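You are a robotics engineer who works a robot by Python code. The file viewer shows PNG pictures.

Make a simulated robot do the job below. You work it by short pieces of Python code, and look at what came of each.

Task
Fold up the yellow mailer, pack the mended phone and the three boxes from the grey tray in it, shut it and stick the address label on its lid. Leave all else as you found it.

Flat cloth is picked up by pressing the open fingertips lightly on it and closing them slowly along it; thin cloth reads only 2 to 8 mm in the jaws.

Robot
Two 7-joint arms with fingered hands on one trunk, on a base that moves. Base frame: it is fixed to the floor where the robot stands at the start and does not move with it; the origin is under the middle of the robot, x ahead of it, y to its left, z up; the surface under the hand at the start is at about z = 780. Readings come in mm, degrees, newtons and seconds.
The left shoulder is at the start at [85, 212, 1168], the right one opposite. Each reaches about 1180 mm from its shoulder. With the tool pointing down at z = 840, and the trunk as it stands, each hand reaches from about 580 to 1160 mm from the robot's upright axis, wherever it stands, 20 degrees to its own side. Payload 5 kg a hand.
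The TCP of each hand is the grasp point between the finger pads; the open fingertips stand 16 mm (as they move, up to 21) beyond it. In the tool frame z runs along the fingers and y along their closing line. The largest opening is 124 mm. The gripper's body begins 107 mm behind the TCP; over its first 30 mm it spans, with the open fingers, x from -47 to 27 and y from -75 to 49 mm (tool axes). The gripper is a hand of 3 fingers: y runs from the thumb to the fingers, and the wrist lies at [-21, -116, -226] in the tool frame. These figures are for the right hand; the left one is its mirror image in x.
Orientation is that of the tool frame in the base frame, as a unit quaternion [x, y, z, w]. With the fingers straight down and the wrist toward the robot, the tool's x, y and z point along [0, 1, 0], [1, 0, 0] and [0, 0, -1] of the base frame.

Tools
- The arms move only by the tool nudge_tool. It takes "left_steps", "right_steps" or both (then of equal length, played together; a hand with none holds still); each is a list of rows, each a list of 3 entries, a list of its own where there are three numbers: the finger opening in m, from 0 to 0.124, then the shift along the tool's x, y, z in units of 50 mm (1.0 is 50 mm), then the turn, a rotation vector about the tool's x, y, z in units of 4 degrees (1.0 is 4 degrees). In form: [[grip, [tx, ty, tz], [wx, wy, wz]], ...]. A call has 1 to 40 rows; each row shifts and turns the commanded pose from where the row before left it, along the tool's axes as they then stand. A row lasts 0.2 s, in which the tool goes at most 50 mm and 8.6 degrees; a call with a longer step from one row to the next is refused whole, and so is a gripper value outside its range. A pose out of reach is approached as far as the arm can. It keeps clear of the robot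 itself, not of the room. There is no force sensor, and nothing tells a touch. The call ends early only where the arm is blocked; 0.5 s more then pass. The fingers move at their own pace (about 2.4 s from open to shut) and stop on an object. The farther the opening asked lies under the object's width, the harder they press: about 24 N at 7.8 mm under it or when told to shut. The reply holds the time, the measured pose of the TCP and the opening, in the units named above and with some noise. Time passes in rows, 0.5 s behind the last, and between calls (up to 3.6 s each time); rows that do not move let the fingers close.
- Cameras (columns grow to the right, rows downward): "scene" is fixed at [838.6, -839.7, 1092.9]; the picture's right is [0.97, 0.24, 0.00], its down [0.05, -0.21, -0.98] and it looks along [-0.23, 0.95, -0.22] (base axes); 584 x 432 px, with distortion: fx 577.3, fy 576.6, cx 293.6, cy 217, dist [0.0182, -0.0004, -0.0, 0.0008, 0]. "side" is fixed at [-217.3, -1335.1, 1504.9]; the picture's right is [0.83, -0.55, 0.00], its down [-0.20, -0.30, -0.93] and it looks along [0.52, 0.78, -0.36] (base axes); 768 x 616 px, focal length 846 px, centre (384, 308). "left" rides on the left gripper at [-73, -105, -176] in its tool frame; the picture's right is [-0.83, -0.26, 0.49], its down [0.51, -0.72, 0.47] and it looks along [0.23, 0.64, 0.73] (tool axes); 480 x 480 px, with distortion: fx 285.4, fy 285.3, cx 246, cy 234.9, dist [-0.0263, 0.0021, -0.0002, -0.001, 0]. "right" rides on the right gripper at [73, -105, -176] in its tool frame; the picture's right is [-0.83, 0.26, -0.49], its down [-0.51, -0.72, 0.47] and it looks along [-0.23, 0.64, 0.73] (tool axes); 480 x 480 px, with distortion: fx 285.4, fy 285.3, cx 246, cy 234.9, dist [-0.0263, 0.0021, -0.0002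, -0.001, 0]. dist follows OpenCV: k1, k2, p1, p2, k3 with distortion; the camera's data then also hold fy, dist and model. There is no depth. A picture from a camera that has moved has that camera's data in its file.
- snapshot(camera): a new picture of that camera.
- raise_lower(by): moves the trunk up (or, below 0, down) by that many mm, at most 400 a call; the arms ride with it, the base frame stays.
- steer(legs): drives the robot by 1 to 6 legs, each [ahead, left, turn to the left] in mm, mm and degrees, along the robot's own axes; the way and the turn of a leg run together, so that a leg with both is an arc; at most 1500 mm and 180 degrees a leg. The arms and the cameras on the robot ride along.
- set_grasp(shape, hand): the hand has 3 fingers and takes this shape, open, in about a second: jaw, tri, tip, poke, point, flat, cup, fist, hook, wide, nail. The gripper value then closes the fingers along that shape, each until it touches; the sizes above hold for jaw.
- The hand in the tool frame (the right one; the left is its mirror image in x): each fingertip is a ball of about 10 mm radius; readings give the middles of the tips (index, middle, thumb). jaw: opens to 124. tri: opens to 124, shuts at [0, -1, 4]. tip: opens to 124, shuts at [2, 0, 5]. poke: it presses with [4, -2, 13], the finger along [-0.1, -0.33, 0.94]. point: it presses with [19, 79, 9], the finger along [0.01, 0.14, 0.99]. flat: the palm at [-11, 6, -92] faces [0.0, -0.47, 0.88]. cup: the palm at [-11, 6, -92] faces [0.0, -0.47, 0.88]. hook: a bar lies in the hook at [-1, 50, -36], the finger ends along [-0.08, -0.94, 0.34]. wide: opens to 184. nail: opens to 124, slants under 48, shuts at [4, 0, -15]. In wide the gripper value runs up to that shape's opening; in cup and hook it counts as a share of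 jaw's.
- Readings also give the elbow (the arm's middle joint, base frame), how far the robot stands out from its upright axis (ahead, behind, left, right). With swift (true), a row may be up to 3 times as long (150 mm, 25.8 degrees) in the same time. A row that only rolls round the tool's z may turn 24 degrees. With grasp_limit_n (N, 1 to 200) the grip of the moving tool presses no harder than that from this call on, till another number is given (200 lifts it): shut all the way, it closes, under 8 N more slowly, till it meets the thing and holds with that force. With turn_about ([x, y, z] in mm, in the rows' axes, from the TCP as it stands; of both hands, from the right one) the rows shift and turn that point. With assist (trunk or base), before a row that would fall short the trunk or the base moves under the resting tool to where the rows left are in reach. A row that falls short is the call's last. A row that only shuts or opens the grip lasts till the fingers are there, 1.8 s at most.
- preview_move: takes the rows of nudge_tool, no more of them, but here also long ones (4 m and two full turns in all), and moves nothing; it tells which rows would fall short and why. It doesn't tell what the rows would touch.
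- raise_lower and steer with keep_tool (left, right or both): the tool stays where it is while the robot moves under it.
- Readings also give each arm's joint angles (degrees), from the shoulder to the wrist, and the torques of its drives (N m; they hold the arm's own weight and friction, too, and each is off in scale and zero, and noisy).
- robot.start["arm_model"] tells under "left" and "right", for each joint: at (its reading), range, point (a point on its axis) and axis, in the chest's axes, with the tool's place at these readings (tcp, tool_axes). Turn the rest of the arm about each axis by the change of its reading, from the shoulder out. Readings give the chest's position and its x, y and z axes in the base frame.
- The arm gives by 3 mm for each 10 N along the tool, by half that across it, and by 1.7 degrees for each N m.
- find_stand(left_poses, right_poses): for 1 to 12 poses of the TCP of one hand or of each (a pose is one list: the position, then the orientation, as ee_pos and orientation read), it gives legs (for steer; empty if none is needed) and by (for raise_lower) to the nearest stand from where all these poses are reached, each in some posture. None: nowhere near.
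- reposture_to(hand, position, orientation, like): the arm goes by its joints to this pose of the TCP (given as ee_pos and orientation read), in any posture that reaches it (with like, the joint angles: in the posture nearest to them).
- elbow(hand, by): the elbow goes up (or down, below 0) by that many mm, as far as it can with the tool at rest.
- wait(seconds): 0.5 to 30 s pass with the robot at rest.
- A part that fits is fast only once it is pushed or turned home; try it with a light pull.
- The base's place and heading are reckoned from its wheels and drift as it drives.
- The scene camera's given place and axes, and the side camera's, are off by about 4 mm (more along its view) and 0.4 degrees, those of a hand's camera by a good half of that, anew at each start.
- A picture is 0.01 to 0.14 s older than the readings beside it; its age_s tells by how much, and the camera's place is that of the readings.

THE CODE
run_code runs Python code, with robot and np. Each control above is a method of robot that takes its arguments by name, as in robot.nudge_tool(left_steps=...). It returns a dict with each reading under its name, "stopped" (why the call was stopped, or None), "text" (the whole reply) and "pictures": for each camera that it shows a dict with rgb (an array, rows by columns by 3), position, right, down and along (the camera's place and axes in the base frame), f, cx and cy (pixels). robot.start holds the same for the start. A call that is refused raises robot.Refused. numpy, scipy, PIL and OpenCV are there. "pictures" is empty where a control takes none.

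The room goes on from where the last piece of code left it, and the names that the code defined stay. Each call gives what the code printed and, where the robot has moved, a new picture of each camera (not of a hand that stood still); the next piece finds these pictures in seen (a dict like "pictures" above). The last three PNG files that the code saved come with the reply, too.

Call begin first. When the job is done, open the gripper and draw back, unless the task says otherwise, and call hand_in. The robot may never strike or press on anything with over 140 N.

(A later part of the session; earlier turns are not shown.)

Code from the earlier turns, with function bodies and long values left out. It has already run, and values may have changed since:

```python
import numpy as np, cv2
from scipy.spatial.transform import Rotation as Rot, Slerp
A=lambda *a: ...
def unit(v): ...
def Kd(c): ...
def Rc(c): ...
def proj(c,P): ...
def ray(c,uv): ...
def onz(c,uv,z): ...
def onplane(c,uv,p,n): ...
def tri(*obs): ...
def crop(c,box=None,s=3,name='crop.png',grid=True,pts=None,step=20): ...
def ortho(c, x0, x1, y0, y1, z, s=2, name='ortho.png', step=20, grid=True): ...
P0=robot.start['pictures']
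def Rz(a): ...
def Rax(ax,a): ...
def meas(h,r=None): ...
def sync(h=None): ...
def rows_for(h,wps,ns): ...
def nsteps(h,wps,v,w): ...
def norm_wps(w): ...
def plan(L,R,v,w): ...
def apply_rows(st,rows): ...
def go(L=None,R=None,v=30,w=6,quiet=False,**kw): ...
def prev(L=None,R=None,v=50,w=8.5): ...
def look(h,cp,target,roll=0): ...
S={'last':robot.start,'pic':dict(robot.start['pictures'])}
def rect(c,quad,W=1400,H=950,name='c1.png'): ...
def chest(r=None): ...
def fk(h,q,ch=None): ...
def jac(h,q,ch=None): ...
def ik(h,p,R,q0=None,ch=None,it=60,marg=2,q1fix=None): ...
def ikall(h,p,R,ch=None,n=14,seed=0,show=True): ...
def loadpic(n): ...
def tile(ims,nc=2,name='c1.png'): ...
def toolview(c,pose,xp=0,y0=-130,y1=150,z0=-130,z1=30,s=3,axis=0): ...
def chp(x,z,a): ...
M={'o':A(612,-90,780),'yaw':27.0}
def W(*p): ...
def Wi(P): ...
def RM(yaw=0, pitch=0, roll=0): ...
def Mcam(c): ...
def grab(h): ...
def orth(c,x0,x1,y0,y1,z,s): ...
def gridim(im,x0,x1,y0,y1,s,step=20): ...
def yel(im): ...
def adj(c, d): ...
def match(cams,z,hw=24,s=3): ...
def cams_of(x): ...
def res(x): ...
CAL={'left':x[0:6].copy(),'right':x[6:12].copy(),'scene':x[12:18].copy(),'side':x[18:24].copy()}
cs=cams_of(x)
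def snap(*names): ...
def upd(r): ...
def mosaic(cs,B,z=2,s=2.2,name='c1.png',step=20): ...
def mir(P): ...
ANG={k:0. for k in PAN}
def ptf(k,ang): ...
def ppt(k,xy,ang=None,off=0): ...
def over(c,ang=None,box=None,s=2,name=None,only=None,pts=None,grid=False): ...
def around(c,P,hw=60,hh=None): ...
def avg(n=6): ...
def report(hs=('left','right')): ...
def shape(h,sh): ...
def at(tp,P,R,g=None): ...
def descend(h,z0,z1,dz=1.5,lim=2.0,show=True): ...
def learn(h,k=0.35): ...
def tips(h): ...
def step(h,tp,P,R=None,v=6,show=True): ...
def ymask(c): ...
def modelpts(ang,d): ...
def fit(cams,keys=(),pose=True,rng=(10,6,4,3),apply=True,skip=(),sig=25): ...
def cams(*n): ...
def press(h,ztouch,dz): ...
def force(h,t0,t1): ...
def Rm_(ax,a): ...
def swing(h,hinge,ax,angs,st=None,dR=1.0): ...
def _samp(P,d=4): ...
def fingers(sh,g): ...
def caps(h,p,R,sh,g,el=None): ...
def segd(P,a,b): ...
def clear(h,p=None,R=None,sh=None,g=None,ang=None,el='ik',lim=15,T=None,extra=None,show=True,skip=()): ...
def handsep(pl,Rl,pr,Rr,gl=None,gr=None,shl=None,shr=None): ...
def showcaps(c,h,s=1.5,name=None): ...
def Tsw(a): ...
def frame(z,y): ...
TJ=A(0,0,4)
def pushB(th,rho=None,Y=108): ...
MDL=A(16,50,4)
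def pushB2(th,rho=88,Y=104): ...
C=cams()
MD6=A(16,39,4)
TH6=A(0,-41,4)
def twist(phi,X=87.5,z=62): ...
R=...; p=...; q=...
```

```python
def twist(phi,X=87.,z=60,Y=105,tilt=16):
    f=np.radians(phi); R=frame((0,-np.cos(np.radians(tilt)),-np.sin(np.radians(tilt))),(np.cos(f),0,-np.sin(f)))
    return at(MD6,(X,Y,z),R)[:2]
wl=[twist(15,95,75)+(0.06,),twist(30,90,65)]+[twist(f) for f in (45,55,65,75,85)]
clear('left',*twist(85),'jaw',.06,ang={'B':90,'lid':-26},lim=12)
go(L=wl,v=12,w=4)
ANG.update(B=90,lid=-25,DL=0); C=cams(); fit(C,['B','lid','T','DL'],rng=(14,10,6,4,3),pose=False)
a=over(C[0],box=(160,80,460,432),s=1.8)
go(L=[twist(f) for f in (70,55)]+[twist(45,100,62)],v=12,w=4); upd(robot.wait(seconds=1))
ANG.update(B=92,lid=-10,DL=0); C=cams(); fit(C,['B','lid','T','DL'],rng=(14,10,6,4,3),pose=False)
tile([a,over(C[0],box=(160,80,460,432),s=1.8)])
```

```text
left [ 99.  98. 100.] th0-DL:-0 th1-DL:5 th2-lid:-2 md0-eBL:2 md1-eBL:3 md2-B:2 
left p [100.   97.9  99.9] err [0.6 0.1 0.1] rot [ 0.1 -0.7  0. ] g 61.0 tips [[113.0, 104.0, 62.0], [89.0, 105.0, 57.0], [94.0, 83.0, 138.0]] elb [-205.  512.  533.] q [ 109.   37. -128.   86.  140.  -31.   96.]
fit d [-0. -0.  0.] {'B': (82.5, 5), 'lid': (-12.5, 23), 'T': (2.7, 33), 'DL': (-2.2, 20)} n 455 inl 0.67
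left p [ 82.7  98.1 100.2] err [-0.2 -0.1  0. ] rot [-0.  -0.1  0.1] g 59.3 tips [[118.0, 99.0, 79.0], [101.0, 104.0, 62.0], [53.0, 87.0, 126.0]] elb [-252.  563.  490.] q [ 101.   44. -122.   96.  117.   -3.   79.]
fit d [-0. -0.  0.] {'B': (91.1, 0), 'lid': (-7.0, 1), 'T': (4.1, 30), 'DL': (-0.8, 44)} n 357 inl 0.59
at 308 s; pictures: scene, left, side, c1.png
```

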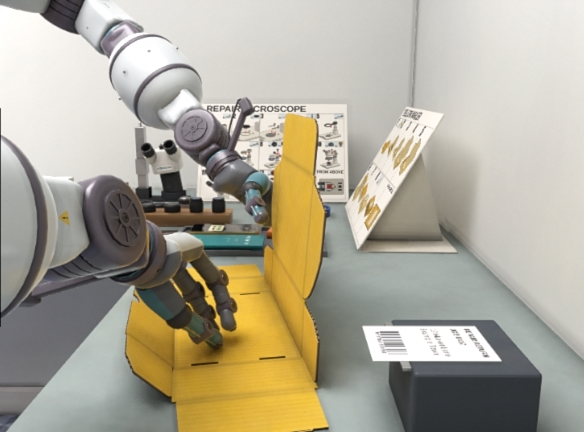

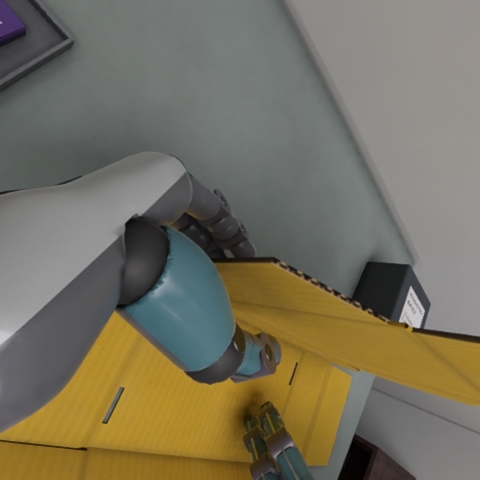

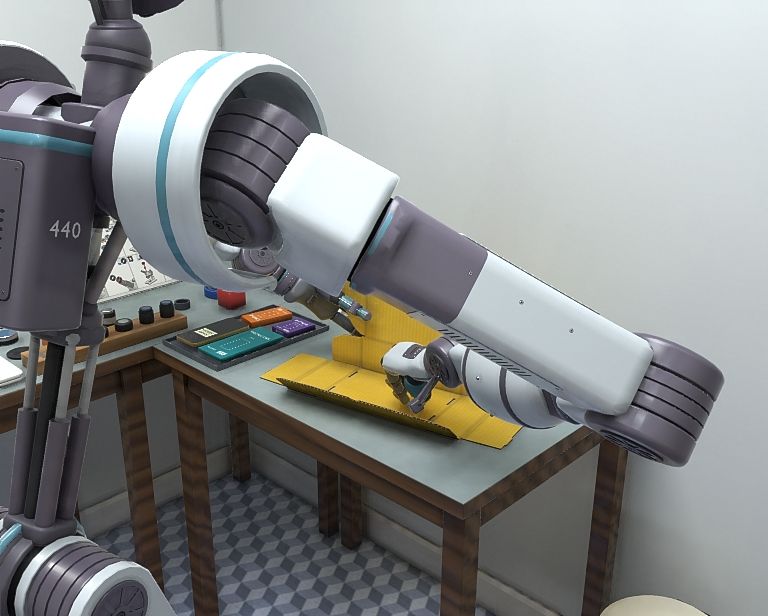

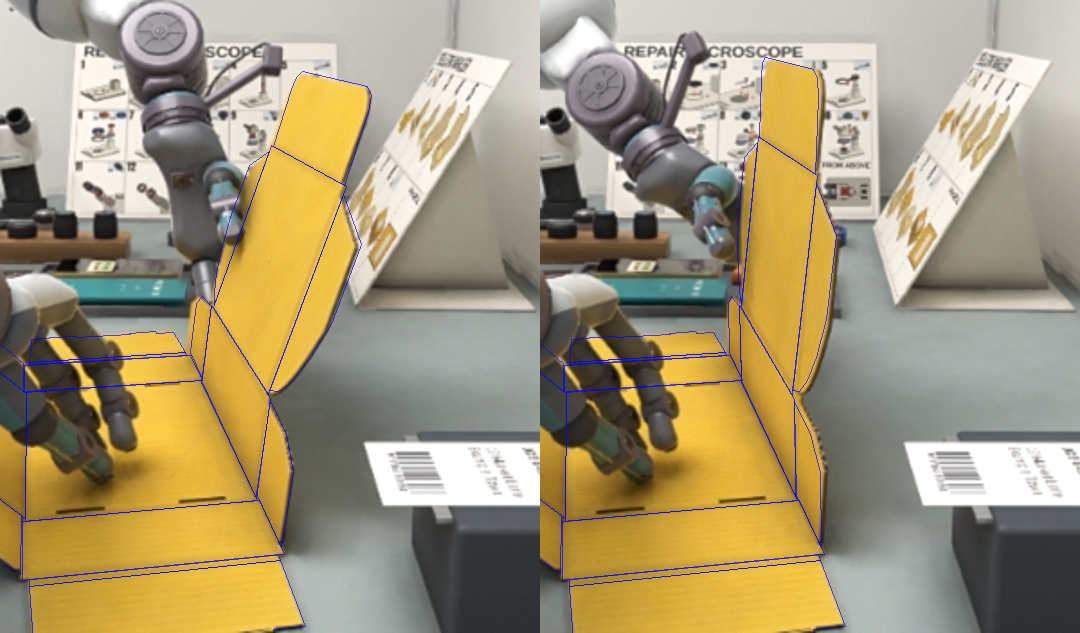

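```python
go(L=[twist(55,86,60)]+[twist(f,83.5,60,104) for f in (65,75,85,95,103)],v=12,w=4)
ANG.update(B=86,lid=-32,DL=-3); C=cams(); fit(C,['B','lid','T','DL'],rng=(14,10,6,4,3),pose=False)
go(L=[twist(f,84) for f in (90,75,60)]+[twist(45,104,62)],v=12,w=4); upd(robot.wait(seconds=1))
ANG.update(B=90,lid=-20,DL=0); C=cams(); fit(C,['B','lid','T','DL','eBL','eBR'],rng=(14,10,6,4,3),pose=False)
```

```text
left p [108.5 100.5  93.5] err [ 0.3  2.1 -0.5] rot [ 0.4 -1.2 -0.6] g 59.5 tips [[109.0, 108.0, 53.0], [86.0, 106.0, 59.0], [116.0, 85.0, 131.0]] elb [-207.  502.  486.] q [ 102.   36. -116.   77.  136.  -50.  111.]
fit d [0. 0. 0.] {'B': (73.7, 1), 'lid': (-18.0, 8), 'T': (-6.9, 8), 'DL': (2.9, 14)} n 193 inl 0.62
left p [ 85.2  97.8 101.2] err [-1.8 -0.4  1. ] rot [-0.1 -0.2  0.2] g 59.5 tips [[120.0, 99.0, 80.0], [103.0, 104.0, 64.0], [55.0, 86.0, 127.0]] elb [-258.  569.  471.] q [  98.   46. -118.   96.  105.   -6.   89.]
fit d [0. 0. 0.] {'B': (80.5, 2), 'lid': (-4.2, 2), 'T': (-3.7, 16), 'DL': (6.4, 20), 'eBL': (18.1, 11), 'eBR': (-0.7, 30)} n 247 inl 0.56
at 317 s; pictures: scene, left, side
```

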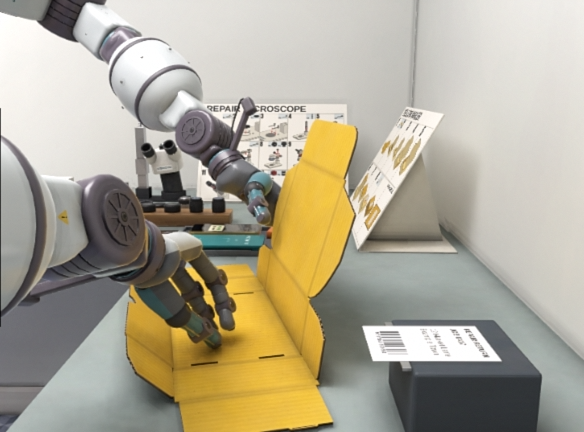

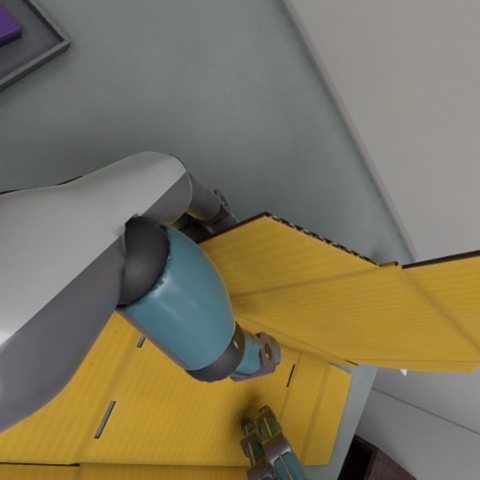

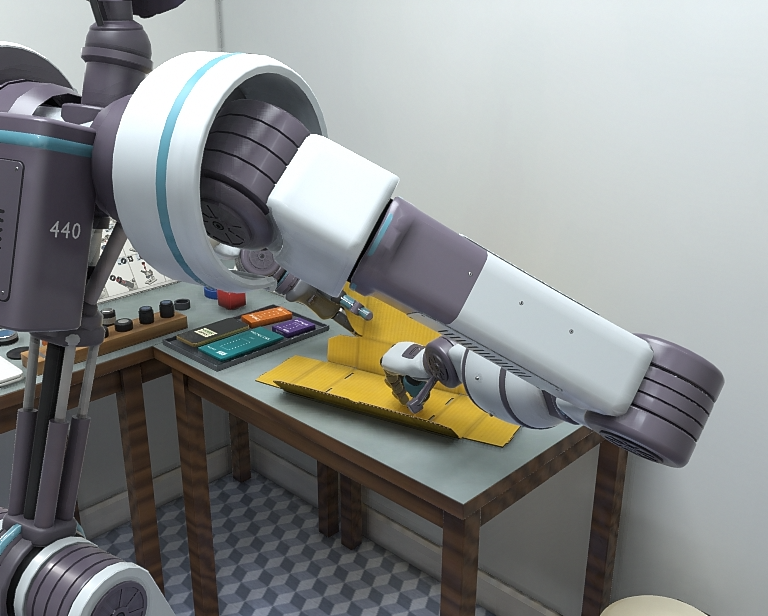

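```python
M['yaw']+=2; M['o']=W(-2,0,0); ANG.update(B=82,lid=-10,T=0,DL=0,eBL=0,eBR=0)
C=cams(); fit(C,['B','lid','F','eBL','DL'],rng=(12,8,6,4,3))
tile([over(C[0],box=(100,80,420,432),s=1.9),over(C[1],s=1.4)])
```

```text
fit d [-2.4  0.9  0.7] {'B': (82.5, 0), 'lid': (-9.3, 3), 'F': (41.5, 16), 'eBL': (3.0, 15), 'DL': (-2.5, 34)} n 361 inl 0.77
at 317 s; pictures: c1.png
```

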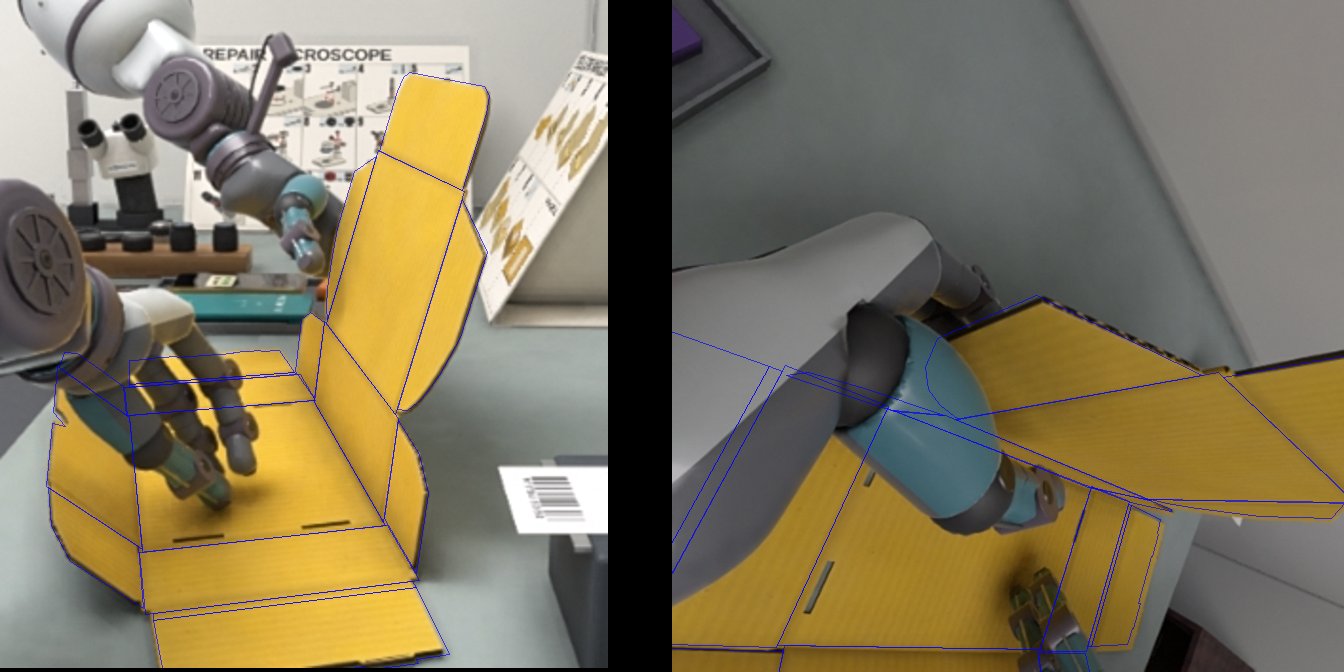

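```python
def pushB3(th,rho=64,Y=102,roll=0):
    t=np.radians(th); n=A(np.sin(t),0,-np.cos(t)); f=np.radians(roll)
    R=frame((0,-np.cos(np.radians(18)),-np.sin(np.radians(18))),(np.cos(f),0,-np.sin(f)))
    return at(MDL,A(74+rho*np.cos(t),Y,1+rho*np.sin(t))+n*11,R)[:2]
clear('left',*pushB3(128,roll=5),'jaw',.082,ang={'B':128,'lid':-9},lim=15)
go(L=[pushB3(72,roll=35)+(0.082,),pushB3(80,roll=28),pushB3(92,roll=20),pushB3(104,roll=12),pushB3(114,roll=8),pushB3(122,roll=5),pushB3(127,roll=5)],v=10,w=4); upd(robot.wait(seconds=0.5))
ANG.update(B=126,lid=-5); C=cams(); fit(C,['B','lid'],rng=(10,6,4,3),pose=False)
go(L=[pushB3(t,roll=r) for t,r in ((115,8),(100,14),(85,22),(70,30))],v=12,quiet=True); upd(robot.wait(seconds=1))
ANG.update(B=89,lid=-7); C=cams(); fit(C,['B','lid','F','eBL','DL'],rng=(14,10,6,4,3))
```

```text
left [ -5. 100.  79.] ix2-lid:14 md1-eBL:13 md2-B:0 
left p [-3.6 99.  78.9] err [ 0.6 -0.6 -0.2] rot [ 0.1 -0.3  0.1] g 83.8 tips [[47.0, 93.0, 83.0], [47.0, 101.0, 57.0], [-56.0, 93.0, 82.0]] elb [-263.  606.  441.] q [  93.   50. -126.  105.  101.   29.   53.]
fit d [ 0.  0. -0.] {'B': (123.5, 16), 'lid': (-5.8, 8)} n 445 inl 0.64
fit d [ 0.2  0.2 -0.1] {'B': (94.2, 1), 'lid': (-6.4, 2), 'F': (40.7, 19), 'eBL': (2.8, 15), 'DL': (1.7, 38)} n 413 inl 0.71
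at 324 s; pictures: scene, left, side
```

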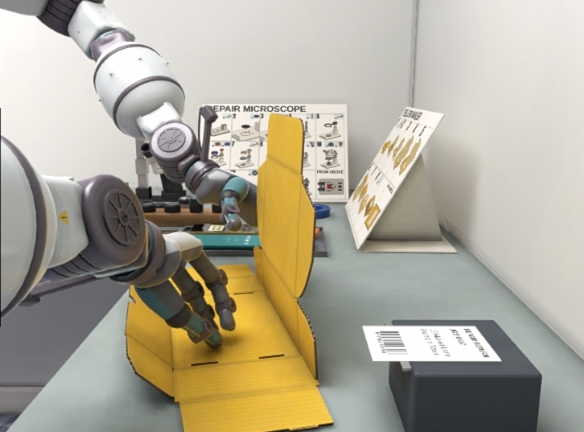

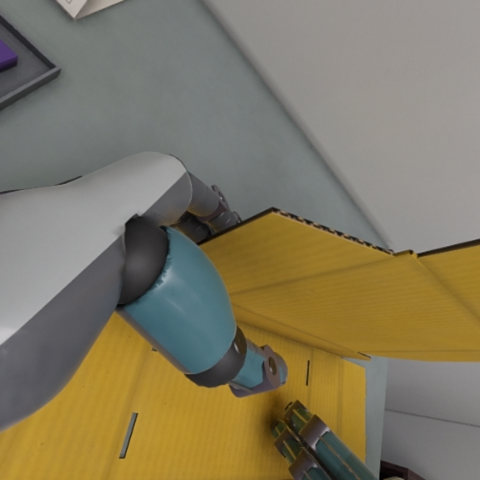

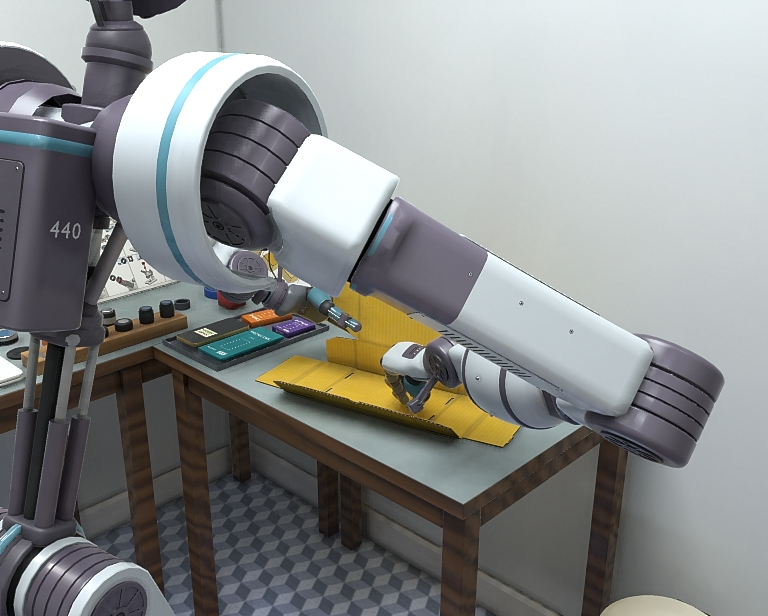

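```python
def path_check(h,wps,sh=None,g=None,n=4,lim=8,ang=None):
    p,R,g0=S[h]; q=None; g=g0 if g is None else g
    for w in norm_wps(wps):
        p1=p if w[0] is None else w[0]; R1=R if w[1] is None else w[1]; g=g if w[2] is None else w[2]
        rv=Rot.from_matrix(R.T@R1).as_rotvec()
        for i in range(1,n+1):
            pp=p+(p1-p)*i/n; RR=R@Rot.from_rotvec(rv*i/n).as_matrix(); q,e,el=ik(h,pp,RR,q)
            o=clear(h,pp,RR,sh,g,ang,el,lim,show=False)
            if o or e>2: print('  ',h,Wi(pp).round(0),' '.join(o),'IKFAIL' if e>2 else '')
        p,R=p1,R1
p=Wi(S['left'][0]); RLh=Rm_((0,1,0),-10)@RM(-80,5)
wl=[(W(p+A(0,100,25)),),(W(10,230,150),Rm_((0,1,0),-10)@RM(-75,25),0.004),at(TJ,(5,70,110),RLh),at(TJ,(15,60,40),RLh)]
path_check('left',wl); print(handsep(wl[-1][0],RLh,*S['right'][:2],gl=0))
go(L=wl,v=22); learn('left')
press('left',16.5,5)
p=Wi(S['right'][0]); RF=RM(0,30)
go(R=[(W(p+A(-5,-5,70)),),(W(-130,-70,150),RM(20,25),0.06),at(A(0,-41,4),(-150,-50,70),RF)],v=22); learn('right')
C=cams(); fit(C,['B','lid','F'],rng=(8,6,4,3))
```

```text
(47, 'palm', 'palm')
left p [11.9 60.2 44.7] err [-2.3 -0.1  0.8] rot [-0.   0.   0.1] g 4.5 tips [[6.0, 46.0, 40.0], [30.0, 50.0, 43.0], [11.0, 73.0, 40.0]] elb [-293.  548.  295.] q [ 65.  41. -70. 103.  71. -44. -33.]
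left p [12.7 61.5 21.8] err [-0.7  1.2 10.3] rot [ 0.  -0.3  0.2] g 5.0 tips [[7.0, 48.0, 17.0], [31.0, 51.0, 20.0], [11.0, 73.0, 17.0]] elb [-296.  544.  288.] q [ 64.  40. -71. 100.  71. -42. -34.]
 force~ [-4.5  8.2 21.1] [[-8.9, 12.1, 4.7], [15.3, 12.6, 5.8], [-0.5, -12.1, 3.0]]
right p [-116.2  -49.7   93.5] err [ 0.3  0.3 -0.5] rot [-0.  -0.1  0.2] g 56.0 tips [[-79.0, -41.0, 109.0], [-80.0, -66.0, 109.0], [-149.0, -49.0, 70.0]] elb [-613. -392.  124.] q [ 10.  31. -37. 135. -31. -64.  54.]
fit d [-2.7 -1.3 -0. ] {'B': (93.8, 0), 'lid': (-7.2, 3), 'F': (45.5, 74)} n 510 inl 0.75
at 338 s; pictures: scene, right, left, side
```

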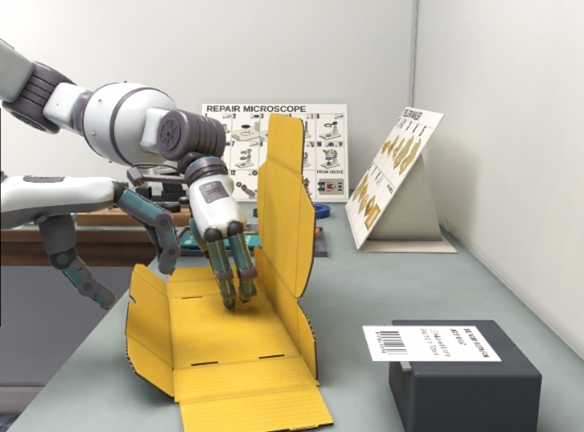

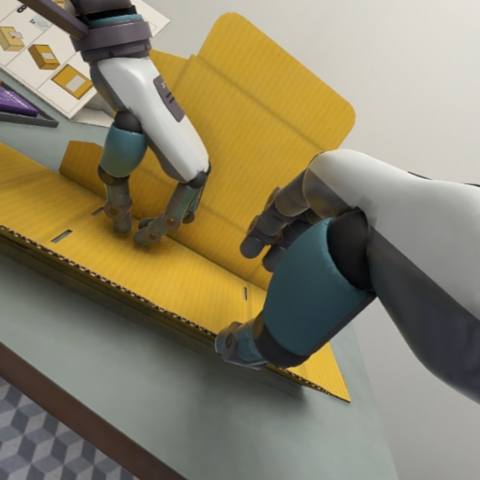

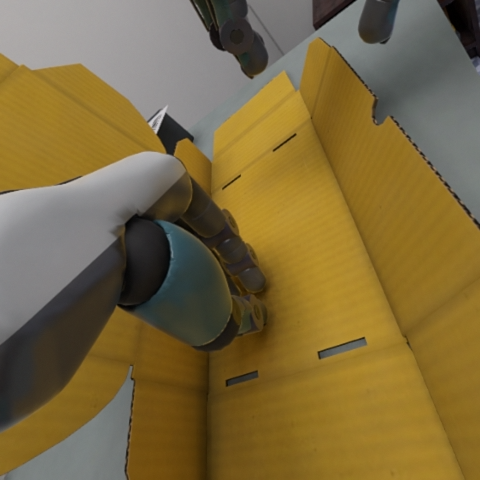

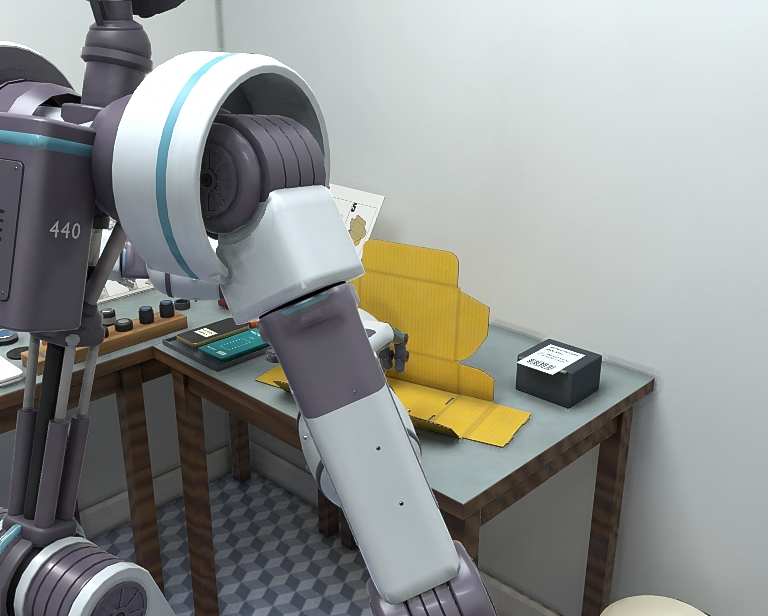

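```python
go(L=(S['left'][0]+A(0,0,2),),quiet=True)
TH6=A(0,-41,4)
def pushF(th,rho=54,Y=-45):
    t=np.radians(th); n=A(-np.sin(t),0,-np.cos(t)); R=RM(0,np.interp(th,[45,110],[32,22]))
    return at(TH6,A(-74-rho*np.cos(t),Y,1+rho*np.sin(t))+n*12,R)[:2]
for t in (45,90,133): clear('right',*pushF(t),ang={'F':t},lim=20); print(handsep(*S['left'][:2],*pushF(t)))
clear('left',ang={'F':135},lim=20)
go(R=[at(TH6,(-145,-45,30),RF)]+[pushF(t) for t in (40,50,60,70,80,90,100,110,120,128)],v=10)
ANG['F']=126; C=cams(); fit(C,['F'],rng=(12,8,4,3),pose=False)
tile([over(C[0],box=(100,200,340,432),s=2.6),over(C[1],s=1.25)])
```

```text
right [-88. -45.  56.] th1-F:7 th2-F:0 
(52, 'palm', 'ix1')
right [-51. -45.  76.] th1-F:20 th2-F:0 
(34, 'palm', 'ix1')
right [ -9. -45.  68.] th2-F:0 md1-lid:19 md2-lid:20 
(38, 'palm', 'ix0')
left [16. 62. 14.] th0-F:12 th1-F:16 th2-base:-4 ix0-F:19 ix1-base:16 ix2-base:-3 md1-base:13 md2-base:2 
right p [-14.9 -45.7  71.2] err [-1.2 -0.7  1.2] rot [-0.1  0.3  0.3] g 58.6 tips [[24.0, -37.0, 81.0], [24.0, -62.0, 81.0], [-52.0, -46.0, 54.0]] elb [-505. -368.  119.] q [ 24.  28. -36. 124. -14. -68.  48.]
fit d [ 0.  0. -0.] {'F': (122.7, 1)} n 142 inl 0.42
at 343 s; pictures: scene, right, side, c1.png
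```

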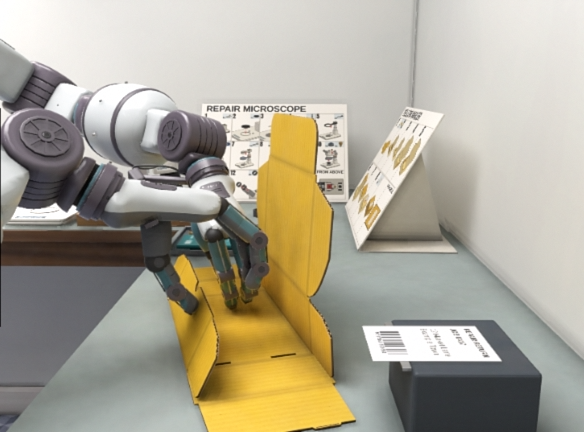

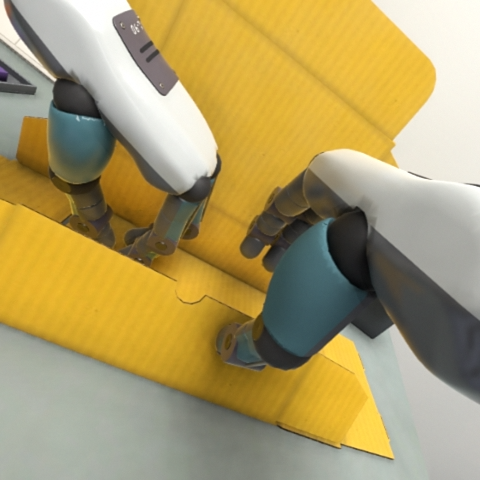

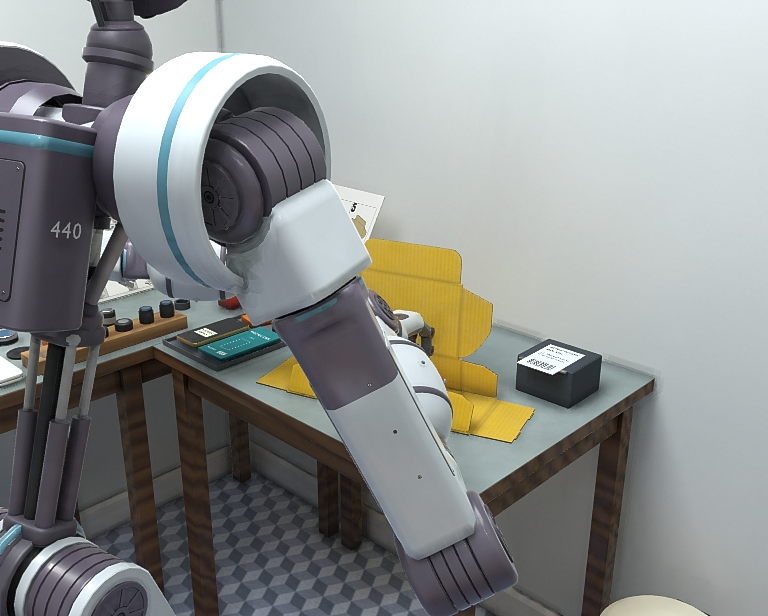

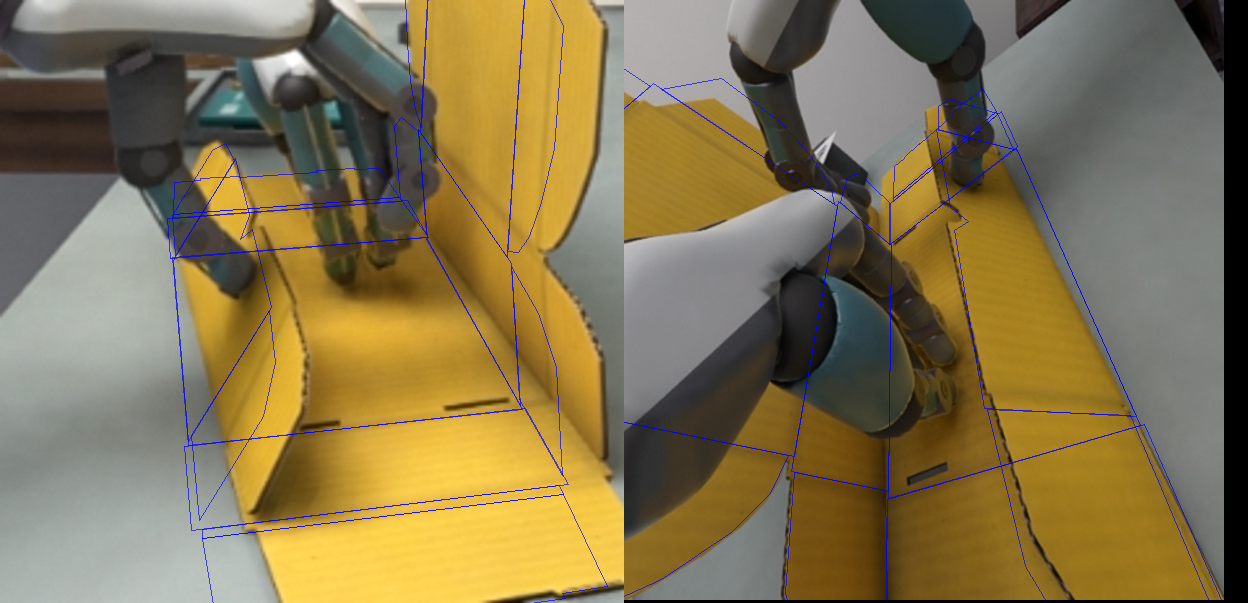

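```python
def turnM(dyaw,about):
    c=W(about); M['o']=c+Rz(dyaw)@(M['o']-c); M['yaw']+=dyaw
turnM(5,(12,65,0)); ANG['F']=120
fit(C,['F','B','lid'],rng=(14,10,8,4,3)); print(M); report()
tile([over(C[0],box=(100,200,380,432),s=2.4),over(C[2],s=1.25)])
```

```text
fit d [ 2.6 -2.5 -1.8] {'F': (117.1, 98), 'B': (92.5, 1), 'lid': (-5.7, 4)} n 579 inl 0.75
{'o': array([ 588.1, -141.4,  780. ]), 'yaw': np.float64(30.71633008308685)}
left p [12.4 61.5 21.5] err [ 1.3 -2.7  8. ] rot [ 0.  -0.2  0. ] g 4.3 tips [[6.0, 48.0, 17.0], [30.0, 50.0, 20.0], [13.0, 74.0, 17.0]] elb [-270.  564.  286.] q [ 64.  40. -71. 101.  70. -42. -34.]
right p [-25.7 -41.3  71.2] err [-1.2 -0.6  1.2] rot [-0.1  0.3  0.3] g 58.6 tips [[14.0, -35.0, 81.0], [12.0, -60.0, 81.0], [-63.0, -39.0, 54.0]] elb [-533. -336.  119.] q [ 24.  28. -36. 124. -14. -68.  48.]
at 343 s; pictures: c1.png
```

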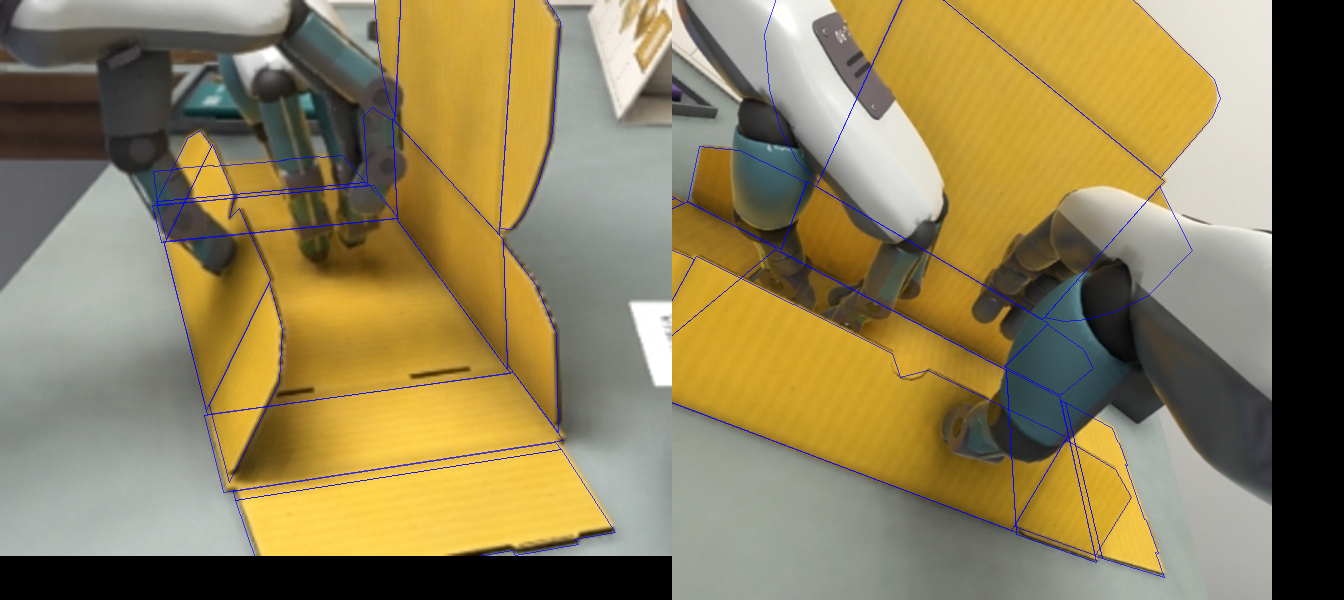

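```python
go(L=(S['left'][0]-A(0,0,4),),quiet=True)
print(handsep(*S['left'][:2],*pushF(135,55,-32)))
go(R=[pushF(108,56,-38),pushF(108,63,-32),pushF(118,62,-32),pushF(125,60,-32),pushF(131,58,-32)],v=6)
ANG['F']=128; C=cams(); fit(C,['F'],rng=(10,6,4,3))
```

```text
(29, 'palm', 'ix0')
right p [ -8.8 -32.2  72.7] err [-0.3 -0.2  1. ] rot [-0.2  0.2  0.1] g 59.5 tips [[30.0, -24.0, 83.0], [30.0, -49.0, 83.0], [-46.0, -33.0, 55.0]] elb [-518. -338.  123.] q [ 26.  28. -37. 122. -12. -66.  46.]
fit d [ 0.7  0.3 -0.1] {'F': (130.1, 107)} n 568 inl 0.81
at 346 s; pictures: scene, right, side
```

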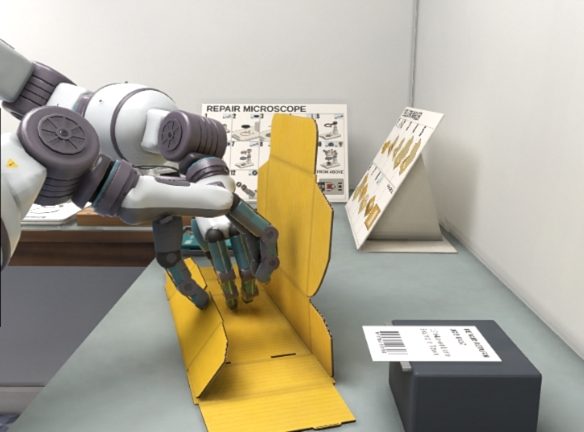

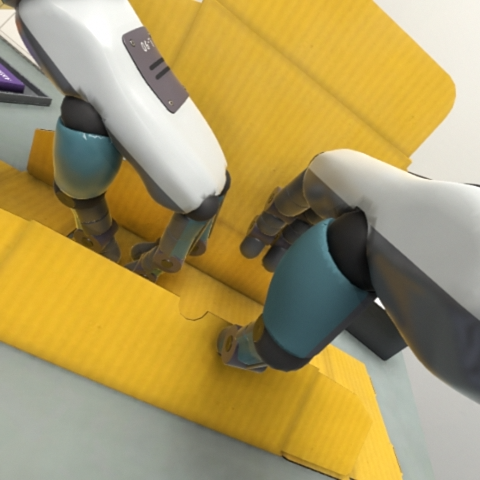

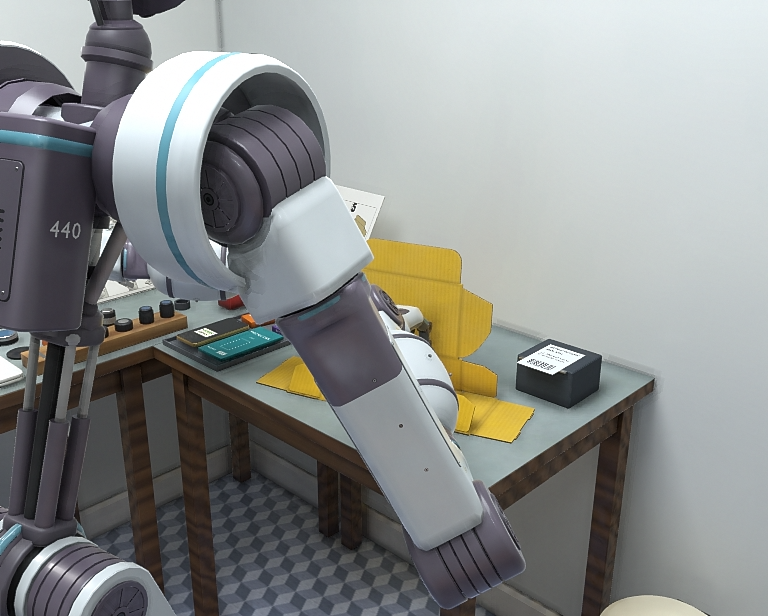

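```python
go(R=[pushF(t,58,-36) for t in (120,105,90,75)],v=10,quiet=True); upd(robot.wait(seconds=1))
ANG['F']=92; C=cams(); fit(C,['F','B','lid','eFL','eFR','eBL','eBR'],rng=(10,6,4,3))
```

```text
fit d [-0.6 -0.   0.1] {'F': (89.3, 124), 'B': (93.9, 0), 'lid': (-8.1, 3), 'eFL': (-0.6, 14), 'eFR': (-1.0, 29), 'eBL': (-0.2, 31), 'eBR': (-1.2, 16)} n 661 inl 0.85
at 349 s; pictures: scene, right, side
```

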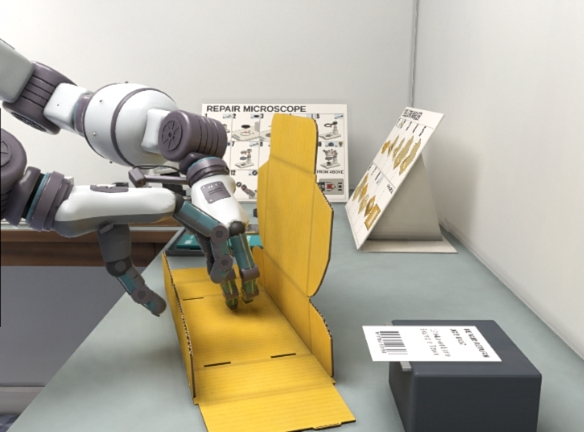

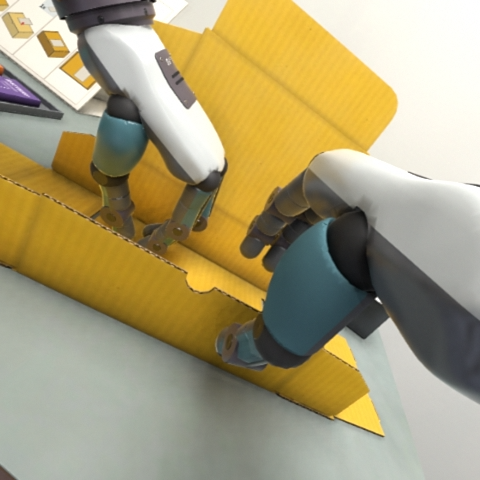

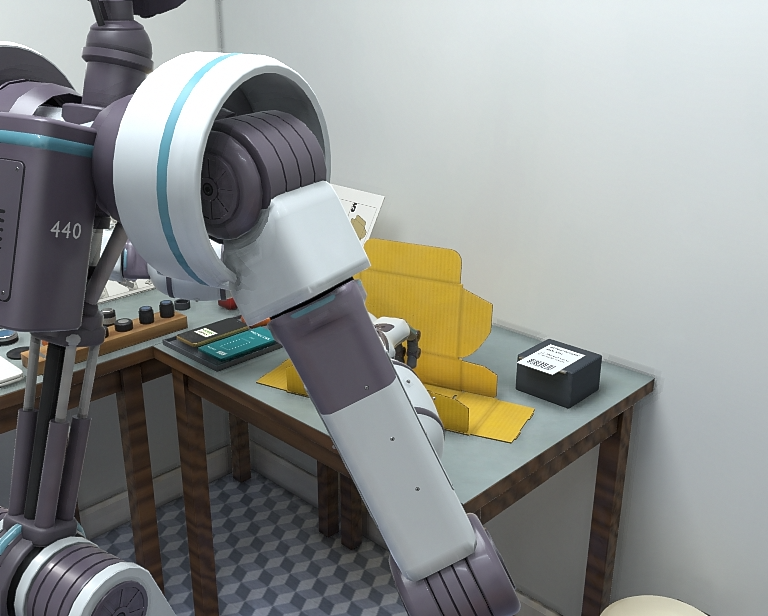

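```python
go(R=[pushF(t,59,-32) for t in (88,100,112,122,130,135)],v=9,quiet=True)
ANG['F']=134; C=cams(); fit(C,['F'],rng=(8,6,4,3))
go(R=[pushF(t,58,-36) for t in (120,105,90,75)],v=10,quiet=True)
ANG['F']=93; C=cams(); fit(C,['F','B','lid'],rng=(8,6,4,3))
sc=cs[8]; vr=cs[7]; sd0=adj(P0['side'],CAL['side'])
tile([crop(sc,(350,300,560,432),3.3,None),crop(vr,(280,290,420,420),4,None),crop(sd0,(500,325,620,420),5,None),crop(cs[6],(255,0,375,100),5,None)])
```

```text
fit d [-0.1  0.2 -0. ] {'F': (141.2, 119)} n 576 inl 0.82
fit d [ 0.8 -0.7  0.1] {'F': (92.6, 69), 'B': (94.7, 0), 'lid': (-8.5, 2)} n 653 inl 0.68
at 354 s; pictures: scene, side, c1.png
```

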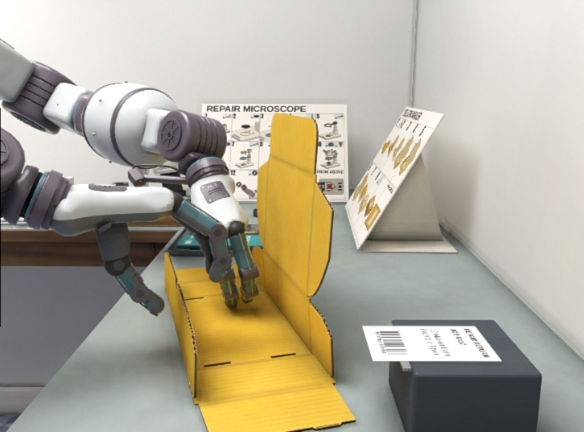

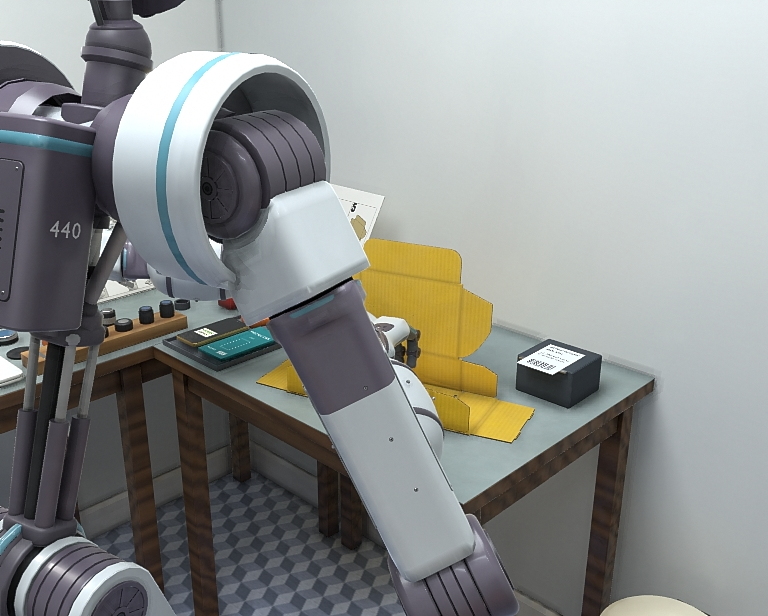

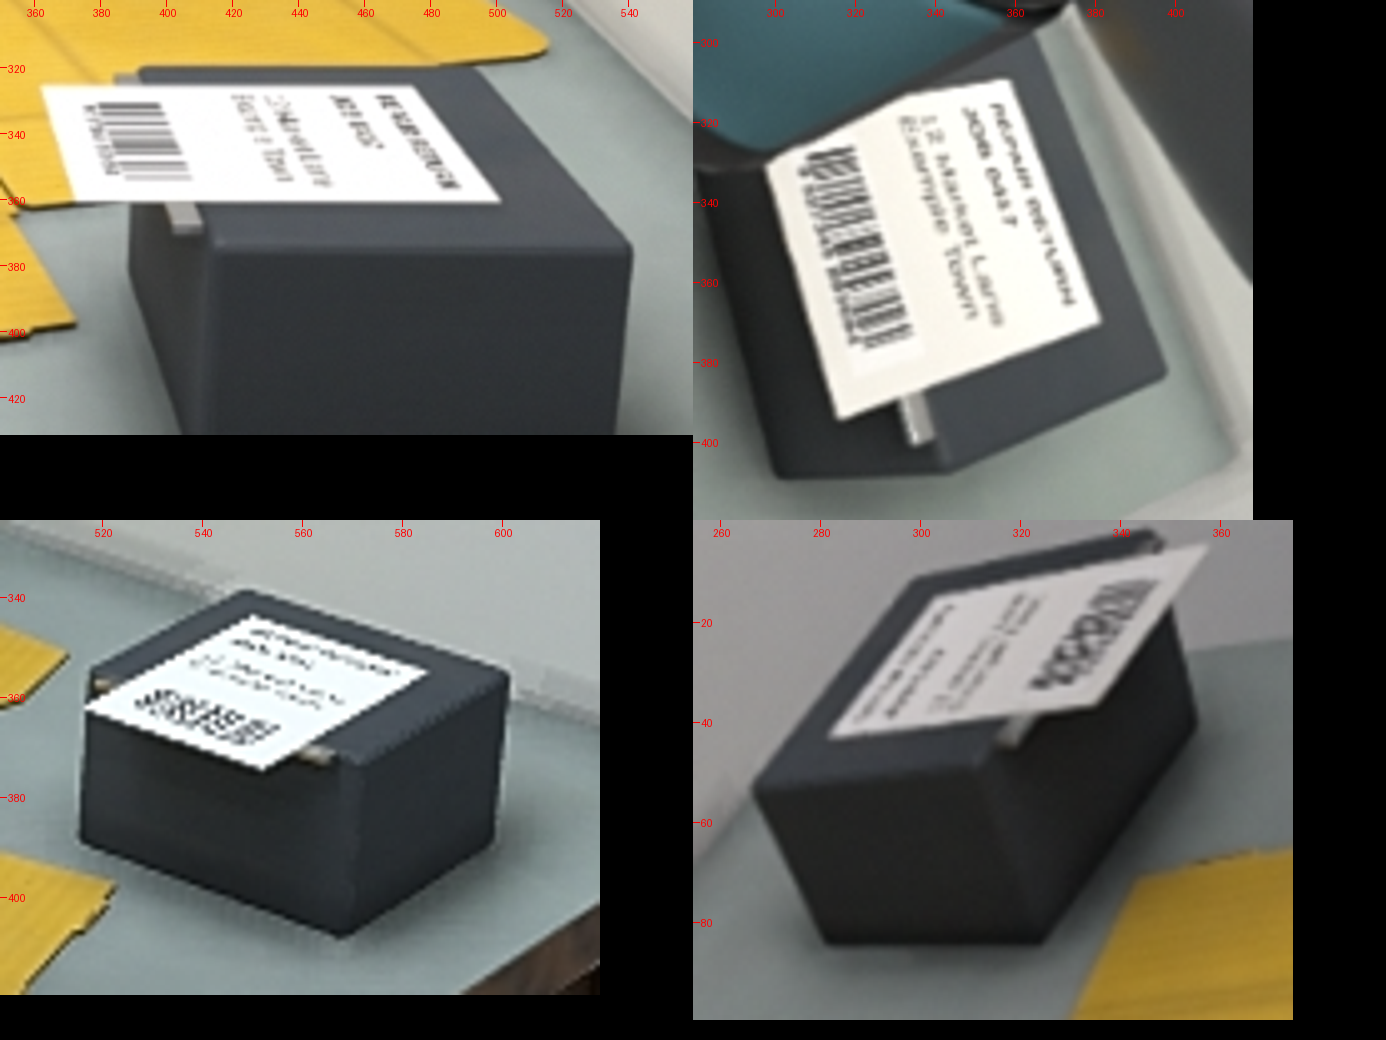

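```python
vl=cs[6]
LAB=[tri((sc,(362,325.5)),(sd0,(516.5,362)),(vl,(334.5,36.5))),tri((sc,(372,360.5)),(sd0,(552,374.5)),(vl,(357.5,4.5)),(vr,(315.5,394))),tri((sc,(501.5,361)),(sd0,(586,355)),(vl,(302.5,14.5)),(vr,(381.5,370))),tri((sc,(474.5,325.5)),(sd0,(550,343.5)),(vl,(281.5,43)),(vr,(358,309)))]
for P,e in LAB: print(P,Wi(P),e)
LAB=np.array([l[0] for l in LAB])
BLK=onz(sc,[(391.5,320),(414,373),(541.5,373.5),(494,319.5)],LAB[:,2].mean()-1); print(BLK,Wi(BLK))
def quadpts(Q,zs=None,n=25):
    u=np.linspace(0,1,n)[:,None,None]; v=np.linspace(0,1,n)[None,:,None]
    P=((1-u)*((1-v)*Q[0]+v*Q[1])+u*((1-v)*Q[3]+v*Q[2])).reshape(-1,3)
    return P if zs is None else np.vstack([np.c_[P[:,:2],np.full(len(P),z)] for z in zs])
OBW={'label':quadpts(LAB),'block':quadpts(BLK,np.arange(785,BLK[0,2]+1,8))}
_clear=clear
def clear(*a,**k):
    k.setdefault('extra',{n:Wi(P) for n,P in OBW.items()}); return _clear(*a,**k)
def tp(h,v): return A(v)*(A(-1,1,1) if h=='left' else 1)
PT=A(19,78,0)
def earpose(h,which,psi,r=53,z=44,off=11,yaw=70,pitch=28,lean=0):
    sg=1 if h=='left' else -1; fx=-1 if which=='F' else 1; t=np.radians(psi)
    d=A(-fx*np.sin(t),sg*np.cos(t),0); n=A(fx*np.cos(t),sg*np.sin(t),0)
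    return at(tp(h,PT),A(73*fx,111.5*sg,z)+d*r+n*off,Rm_((0,1,0),-lean)@RM(-sg*yaw,pitch))[:2]
for psi in (-10,0,45,90,110,135):
    clear('right',*earpose('right','F',psi),'point',ang={'eFR':max(psi,0)},lim=12)
print(handsep(*S['left'][:2],*earpose('right','F',135),shr='point'))
for psi,yaw,pi,r in ((-8,35,15,60),(0,35,15,60),(20,40,18,58),(45,55,24,55),(90,75,28,53),(135,75,28,53)):
    clear('right',*earpose('right','B',psi,r,44,11,yaw,pi),'point',ang={'eFR':90,'eBR':max(psi,0)},lim=12)
```

```text
[ 776.8 -273.7  854.9] [  93.4 -210.1   74.9] [0.4, 0.4, 0.4]
[ 795.3 -347.1  854.5] [  71.7 -282.7   74.5] [0.8, 0.7, 1.0, 0.6]
[ 906.6 -320.1  855.2] [ 181.1 -316.5   75.2] [1.1, 1.6, 0.9, 1.0]
[ 886.8 -245.8  855.4] [ 202.2 -242.6   75.4] [0.2, 1.1, 0.5, 0.8]
[[ 804.2 -249.   854. ]
 [ 831.5 -359.7  854. ]
 [ 936.3 -333.3  854. ]
 [ 907.9 -220.7  854. ]] [[ 129.6 -203.    74. ]
 [  96.3 -312.    74. ]
 [ 199.8 -343.1   74. ]
 [ 233.2 -231.9   74. ]]
right [ -99. -233.    7.] ix2-eFR:11 
right [ -90. -236.    7.] ix1-eFR:5 ix2-eFR:1 
right [ -49. -228.    7.] ix1-eFR:10 ix2-eFR:1 
right [ -26. -194.    7.] ix1-eFR:10 ix2-eFR:1 
right [ -25. -175.    7.] ix1-eFR:7 ix2-eFR:0 
right [ -33. -153.    7.] ix1-eFR:3 ix2-eFR:-0 
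(98, 'ix0', 'ix2')
right [  41. -228.   24.] ix1-eBR:9 ix2-eBR:9 md0-label:9 md1-label:11 
right [  33. -230.   24.] ix1-eBR:2 ix2-eBR:1 
right [  19. -232.   20.] ix1-eBR:4 ix2-eBR:2 
right [  17. -227.   12.] ix1-eBR:7 ix2-eBR:2 
right [  21. -194.    7.] ix1-eBR:10 ix2-eBR:1 
right [  28. -153.    7.] palm-DR:9 th2-eFR:10 ix1-eBR:5 ix2-eBR:-1
at 354 s; pictures: none, as the robot has not moved
```

```python
p=Wi(S['right'][0]); go(R=[(W(p+A(-30,0,20)),),(W(-150,-170,130),RM(45,25))],v=25,quiet=True); learn('right')
shape('right','point')
p,R=earpose('right','F',-18)
go(R=[(p+A(0,0,60),R),(p,R)],v=20); learn('right'); print(S['last']['right_fingertips'])
def offs(psi): return np.interp(psi,[0,90],[11,14])
go(R=[earpose('right','F',s,off=offs(s)) for s in range(-5,126,10)],v=10)
ANG['eFR']=125; C=cams(); fit(C,['eFR','F'],rng=(8,6,4,3))
tile([over(C[0],box=(100,200,380,432),s=2.4),over(C[2],s=1.25)])
```

```text
right p [-106.5 -228.9    6.7] err [-1.   0.8 -0.7] rot [ 0. -0.  0.] g 0.0 tips [[-100.0, -159.0, 43.0], [-107.0, -271.0, 63.0], [-123.0, -205.0, 53.0]] elb [-587. -496.  242.] q [ 18.  52. -18.  96. 116. -57. -85.]
[[17.7, 76.6, -0.1], [-13.7, -8.3, -68.6], [23.3, 36.9, -32.9]]
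right p [ -26.9 -163.2    9.1] err [0.3 0.5 1.7] rot [ 0.2 -0.4  0.2] g 0.0 tips [[-17.0, -85.0, 57.0], [-28.0, -206.0, 66.0], [-43.0, -139.0, 55.0]] elb [-512. -455.  206.] q [ 31.  44. -25.  91. 108. -57. -78.]
fit d [17.7  9.1  6.8] {'eFR': (185.2, 10), 'F': (96.4, 61)} n 245 inl 0.76
at 366 s; pictures: scene, right, left, side, c1.png
```

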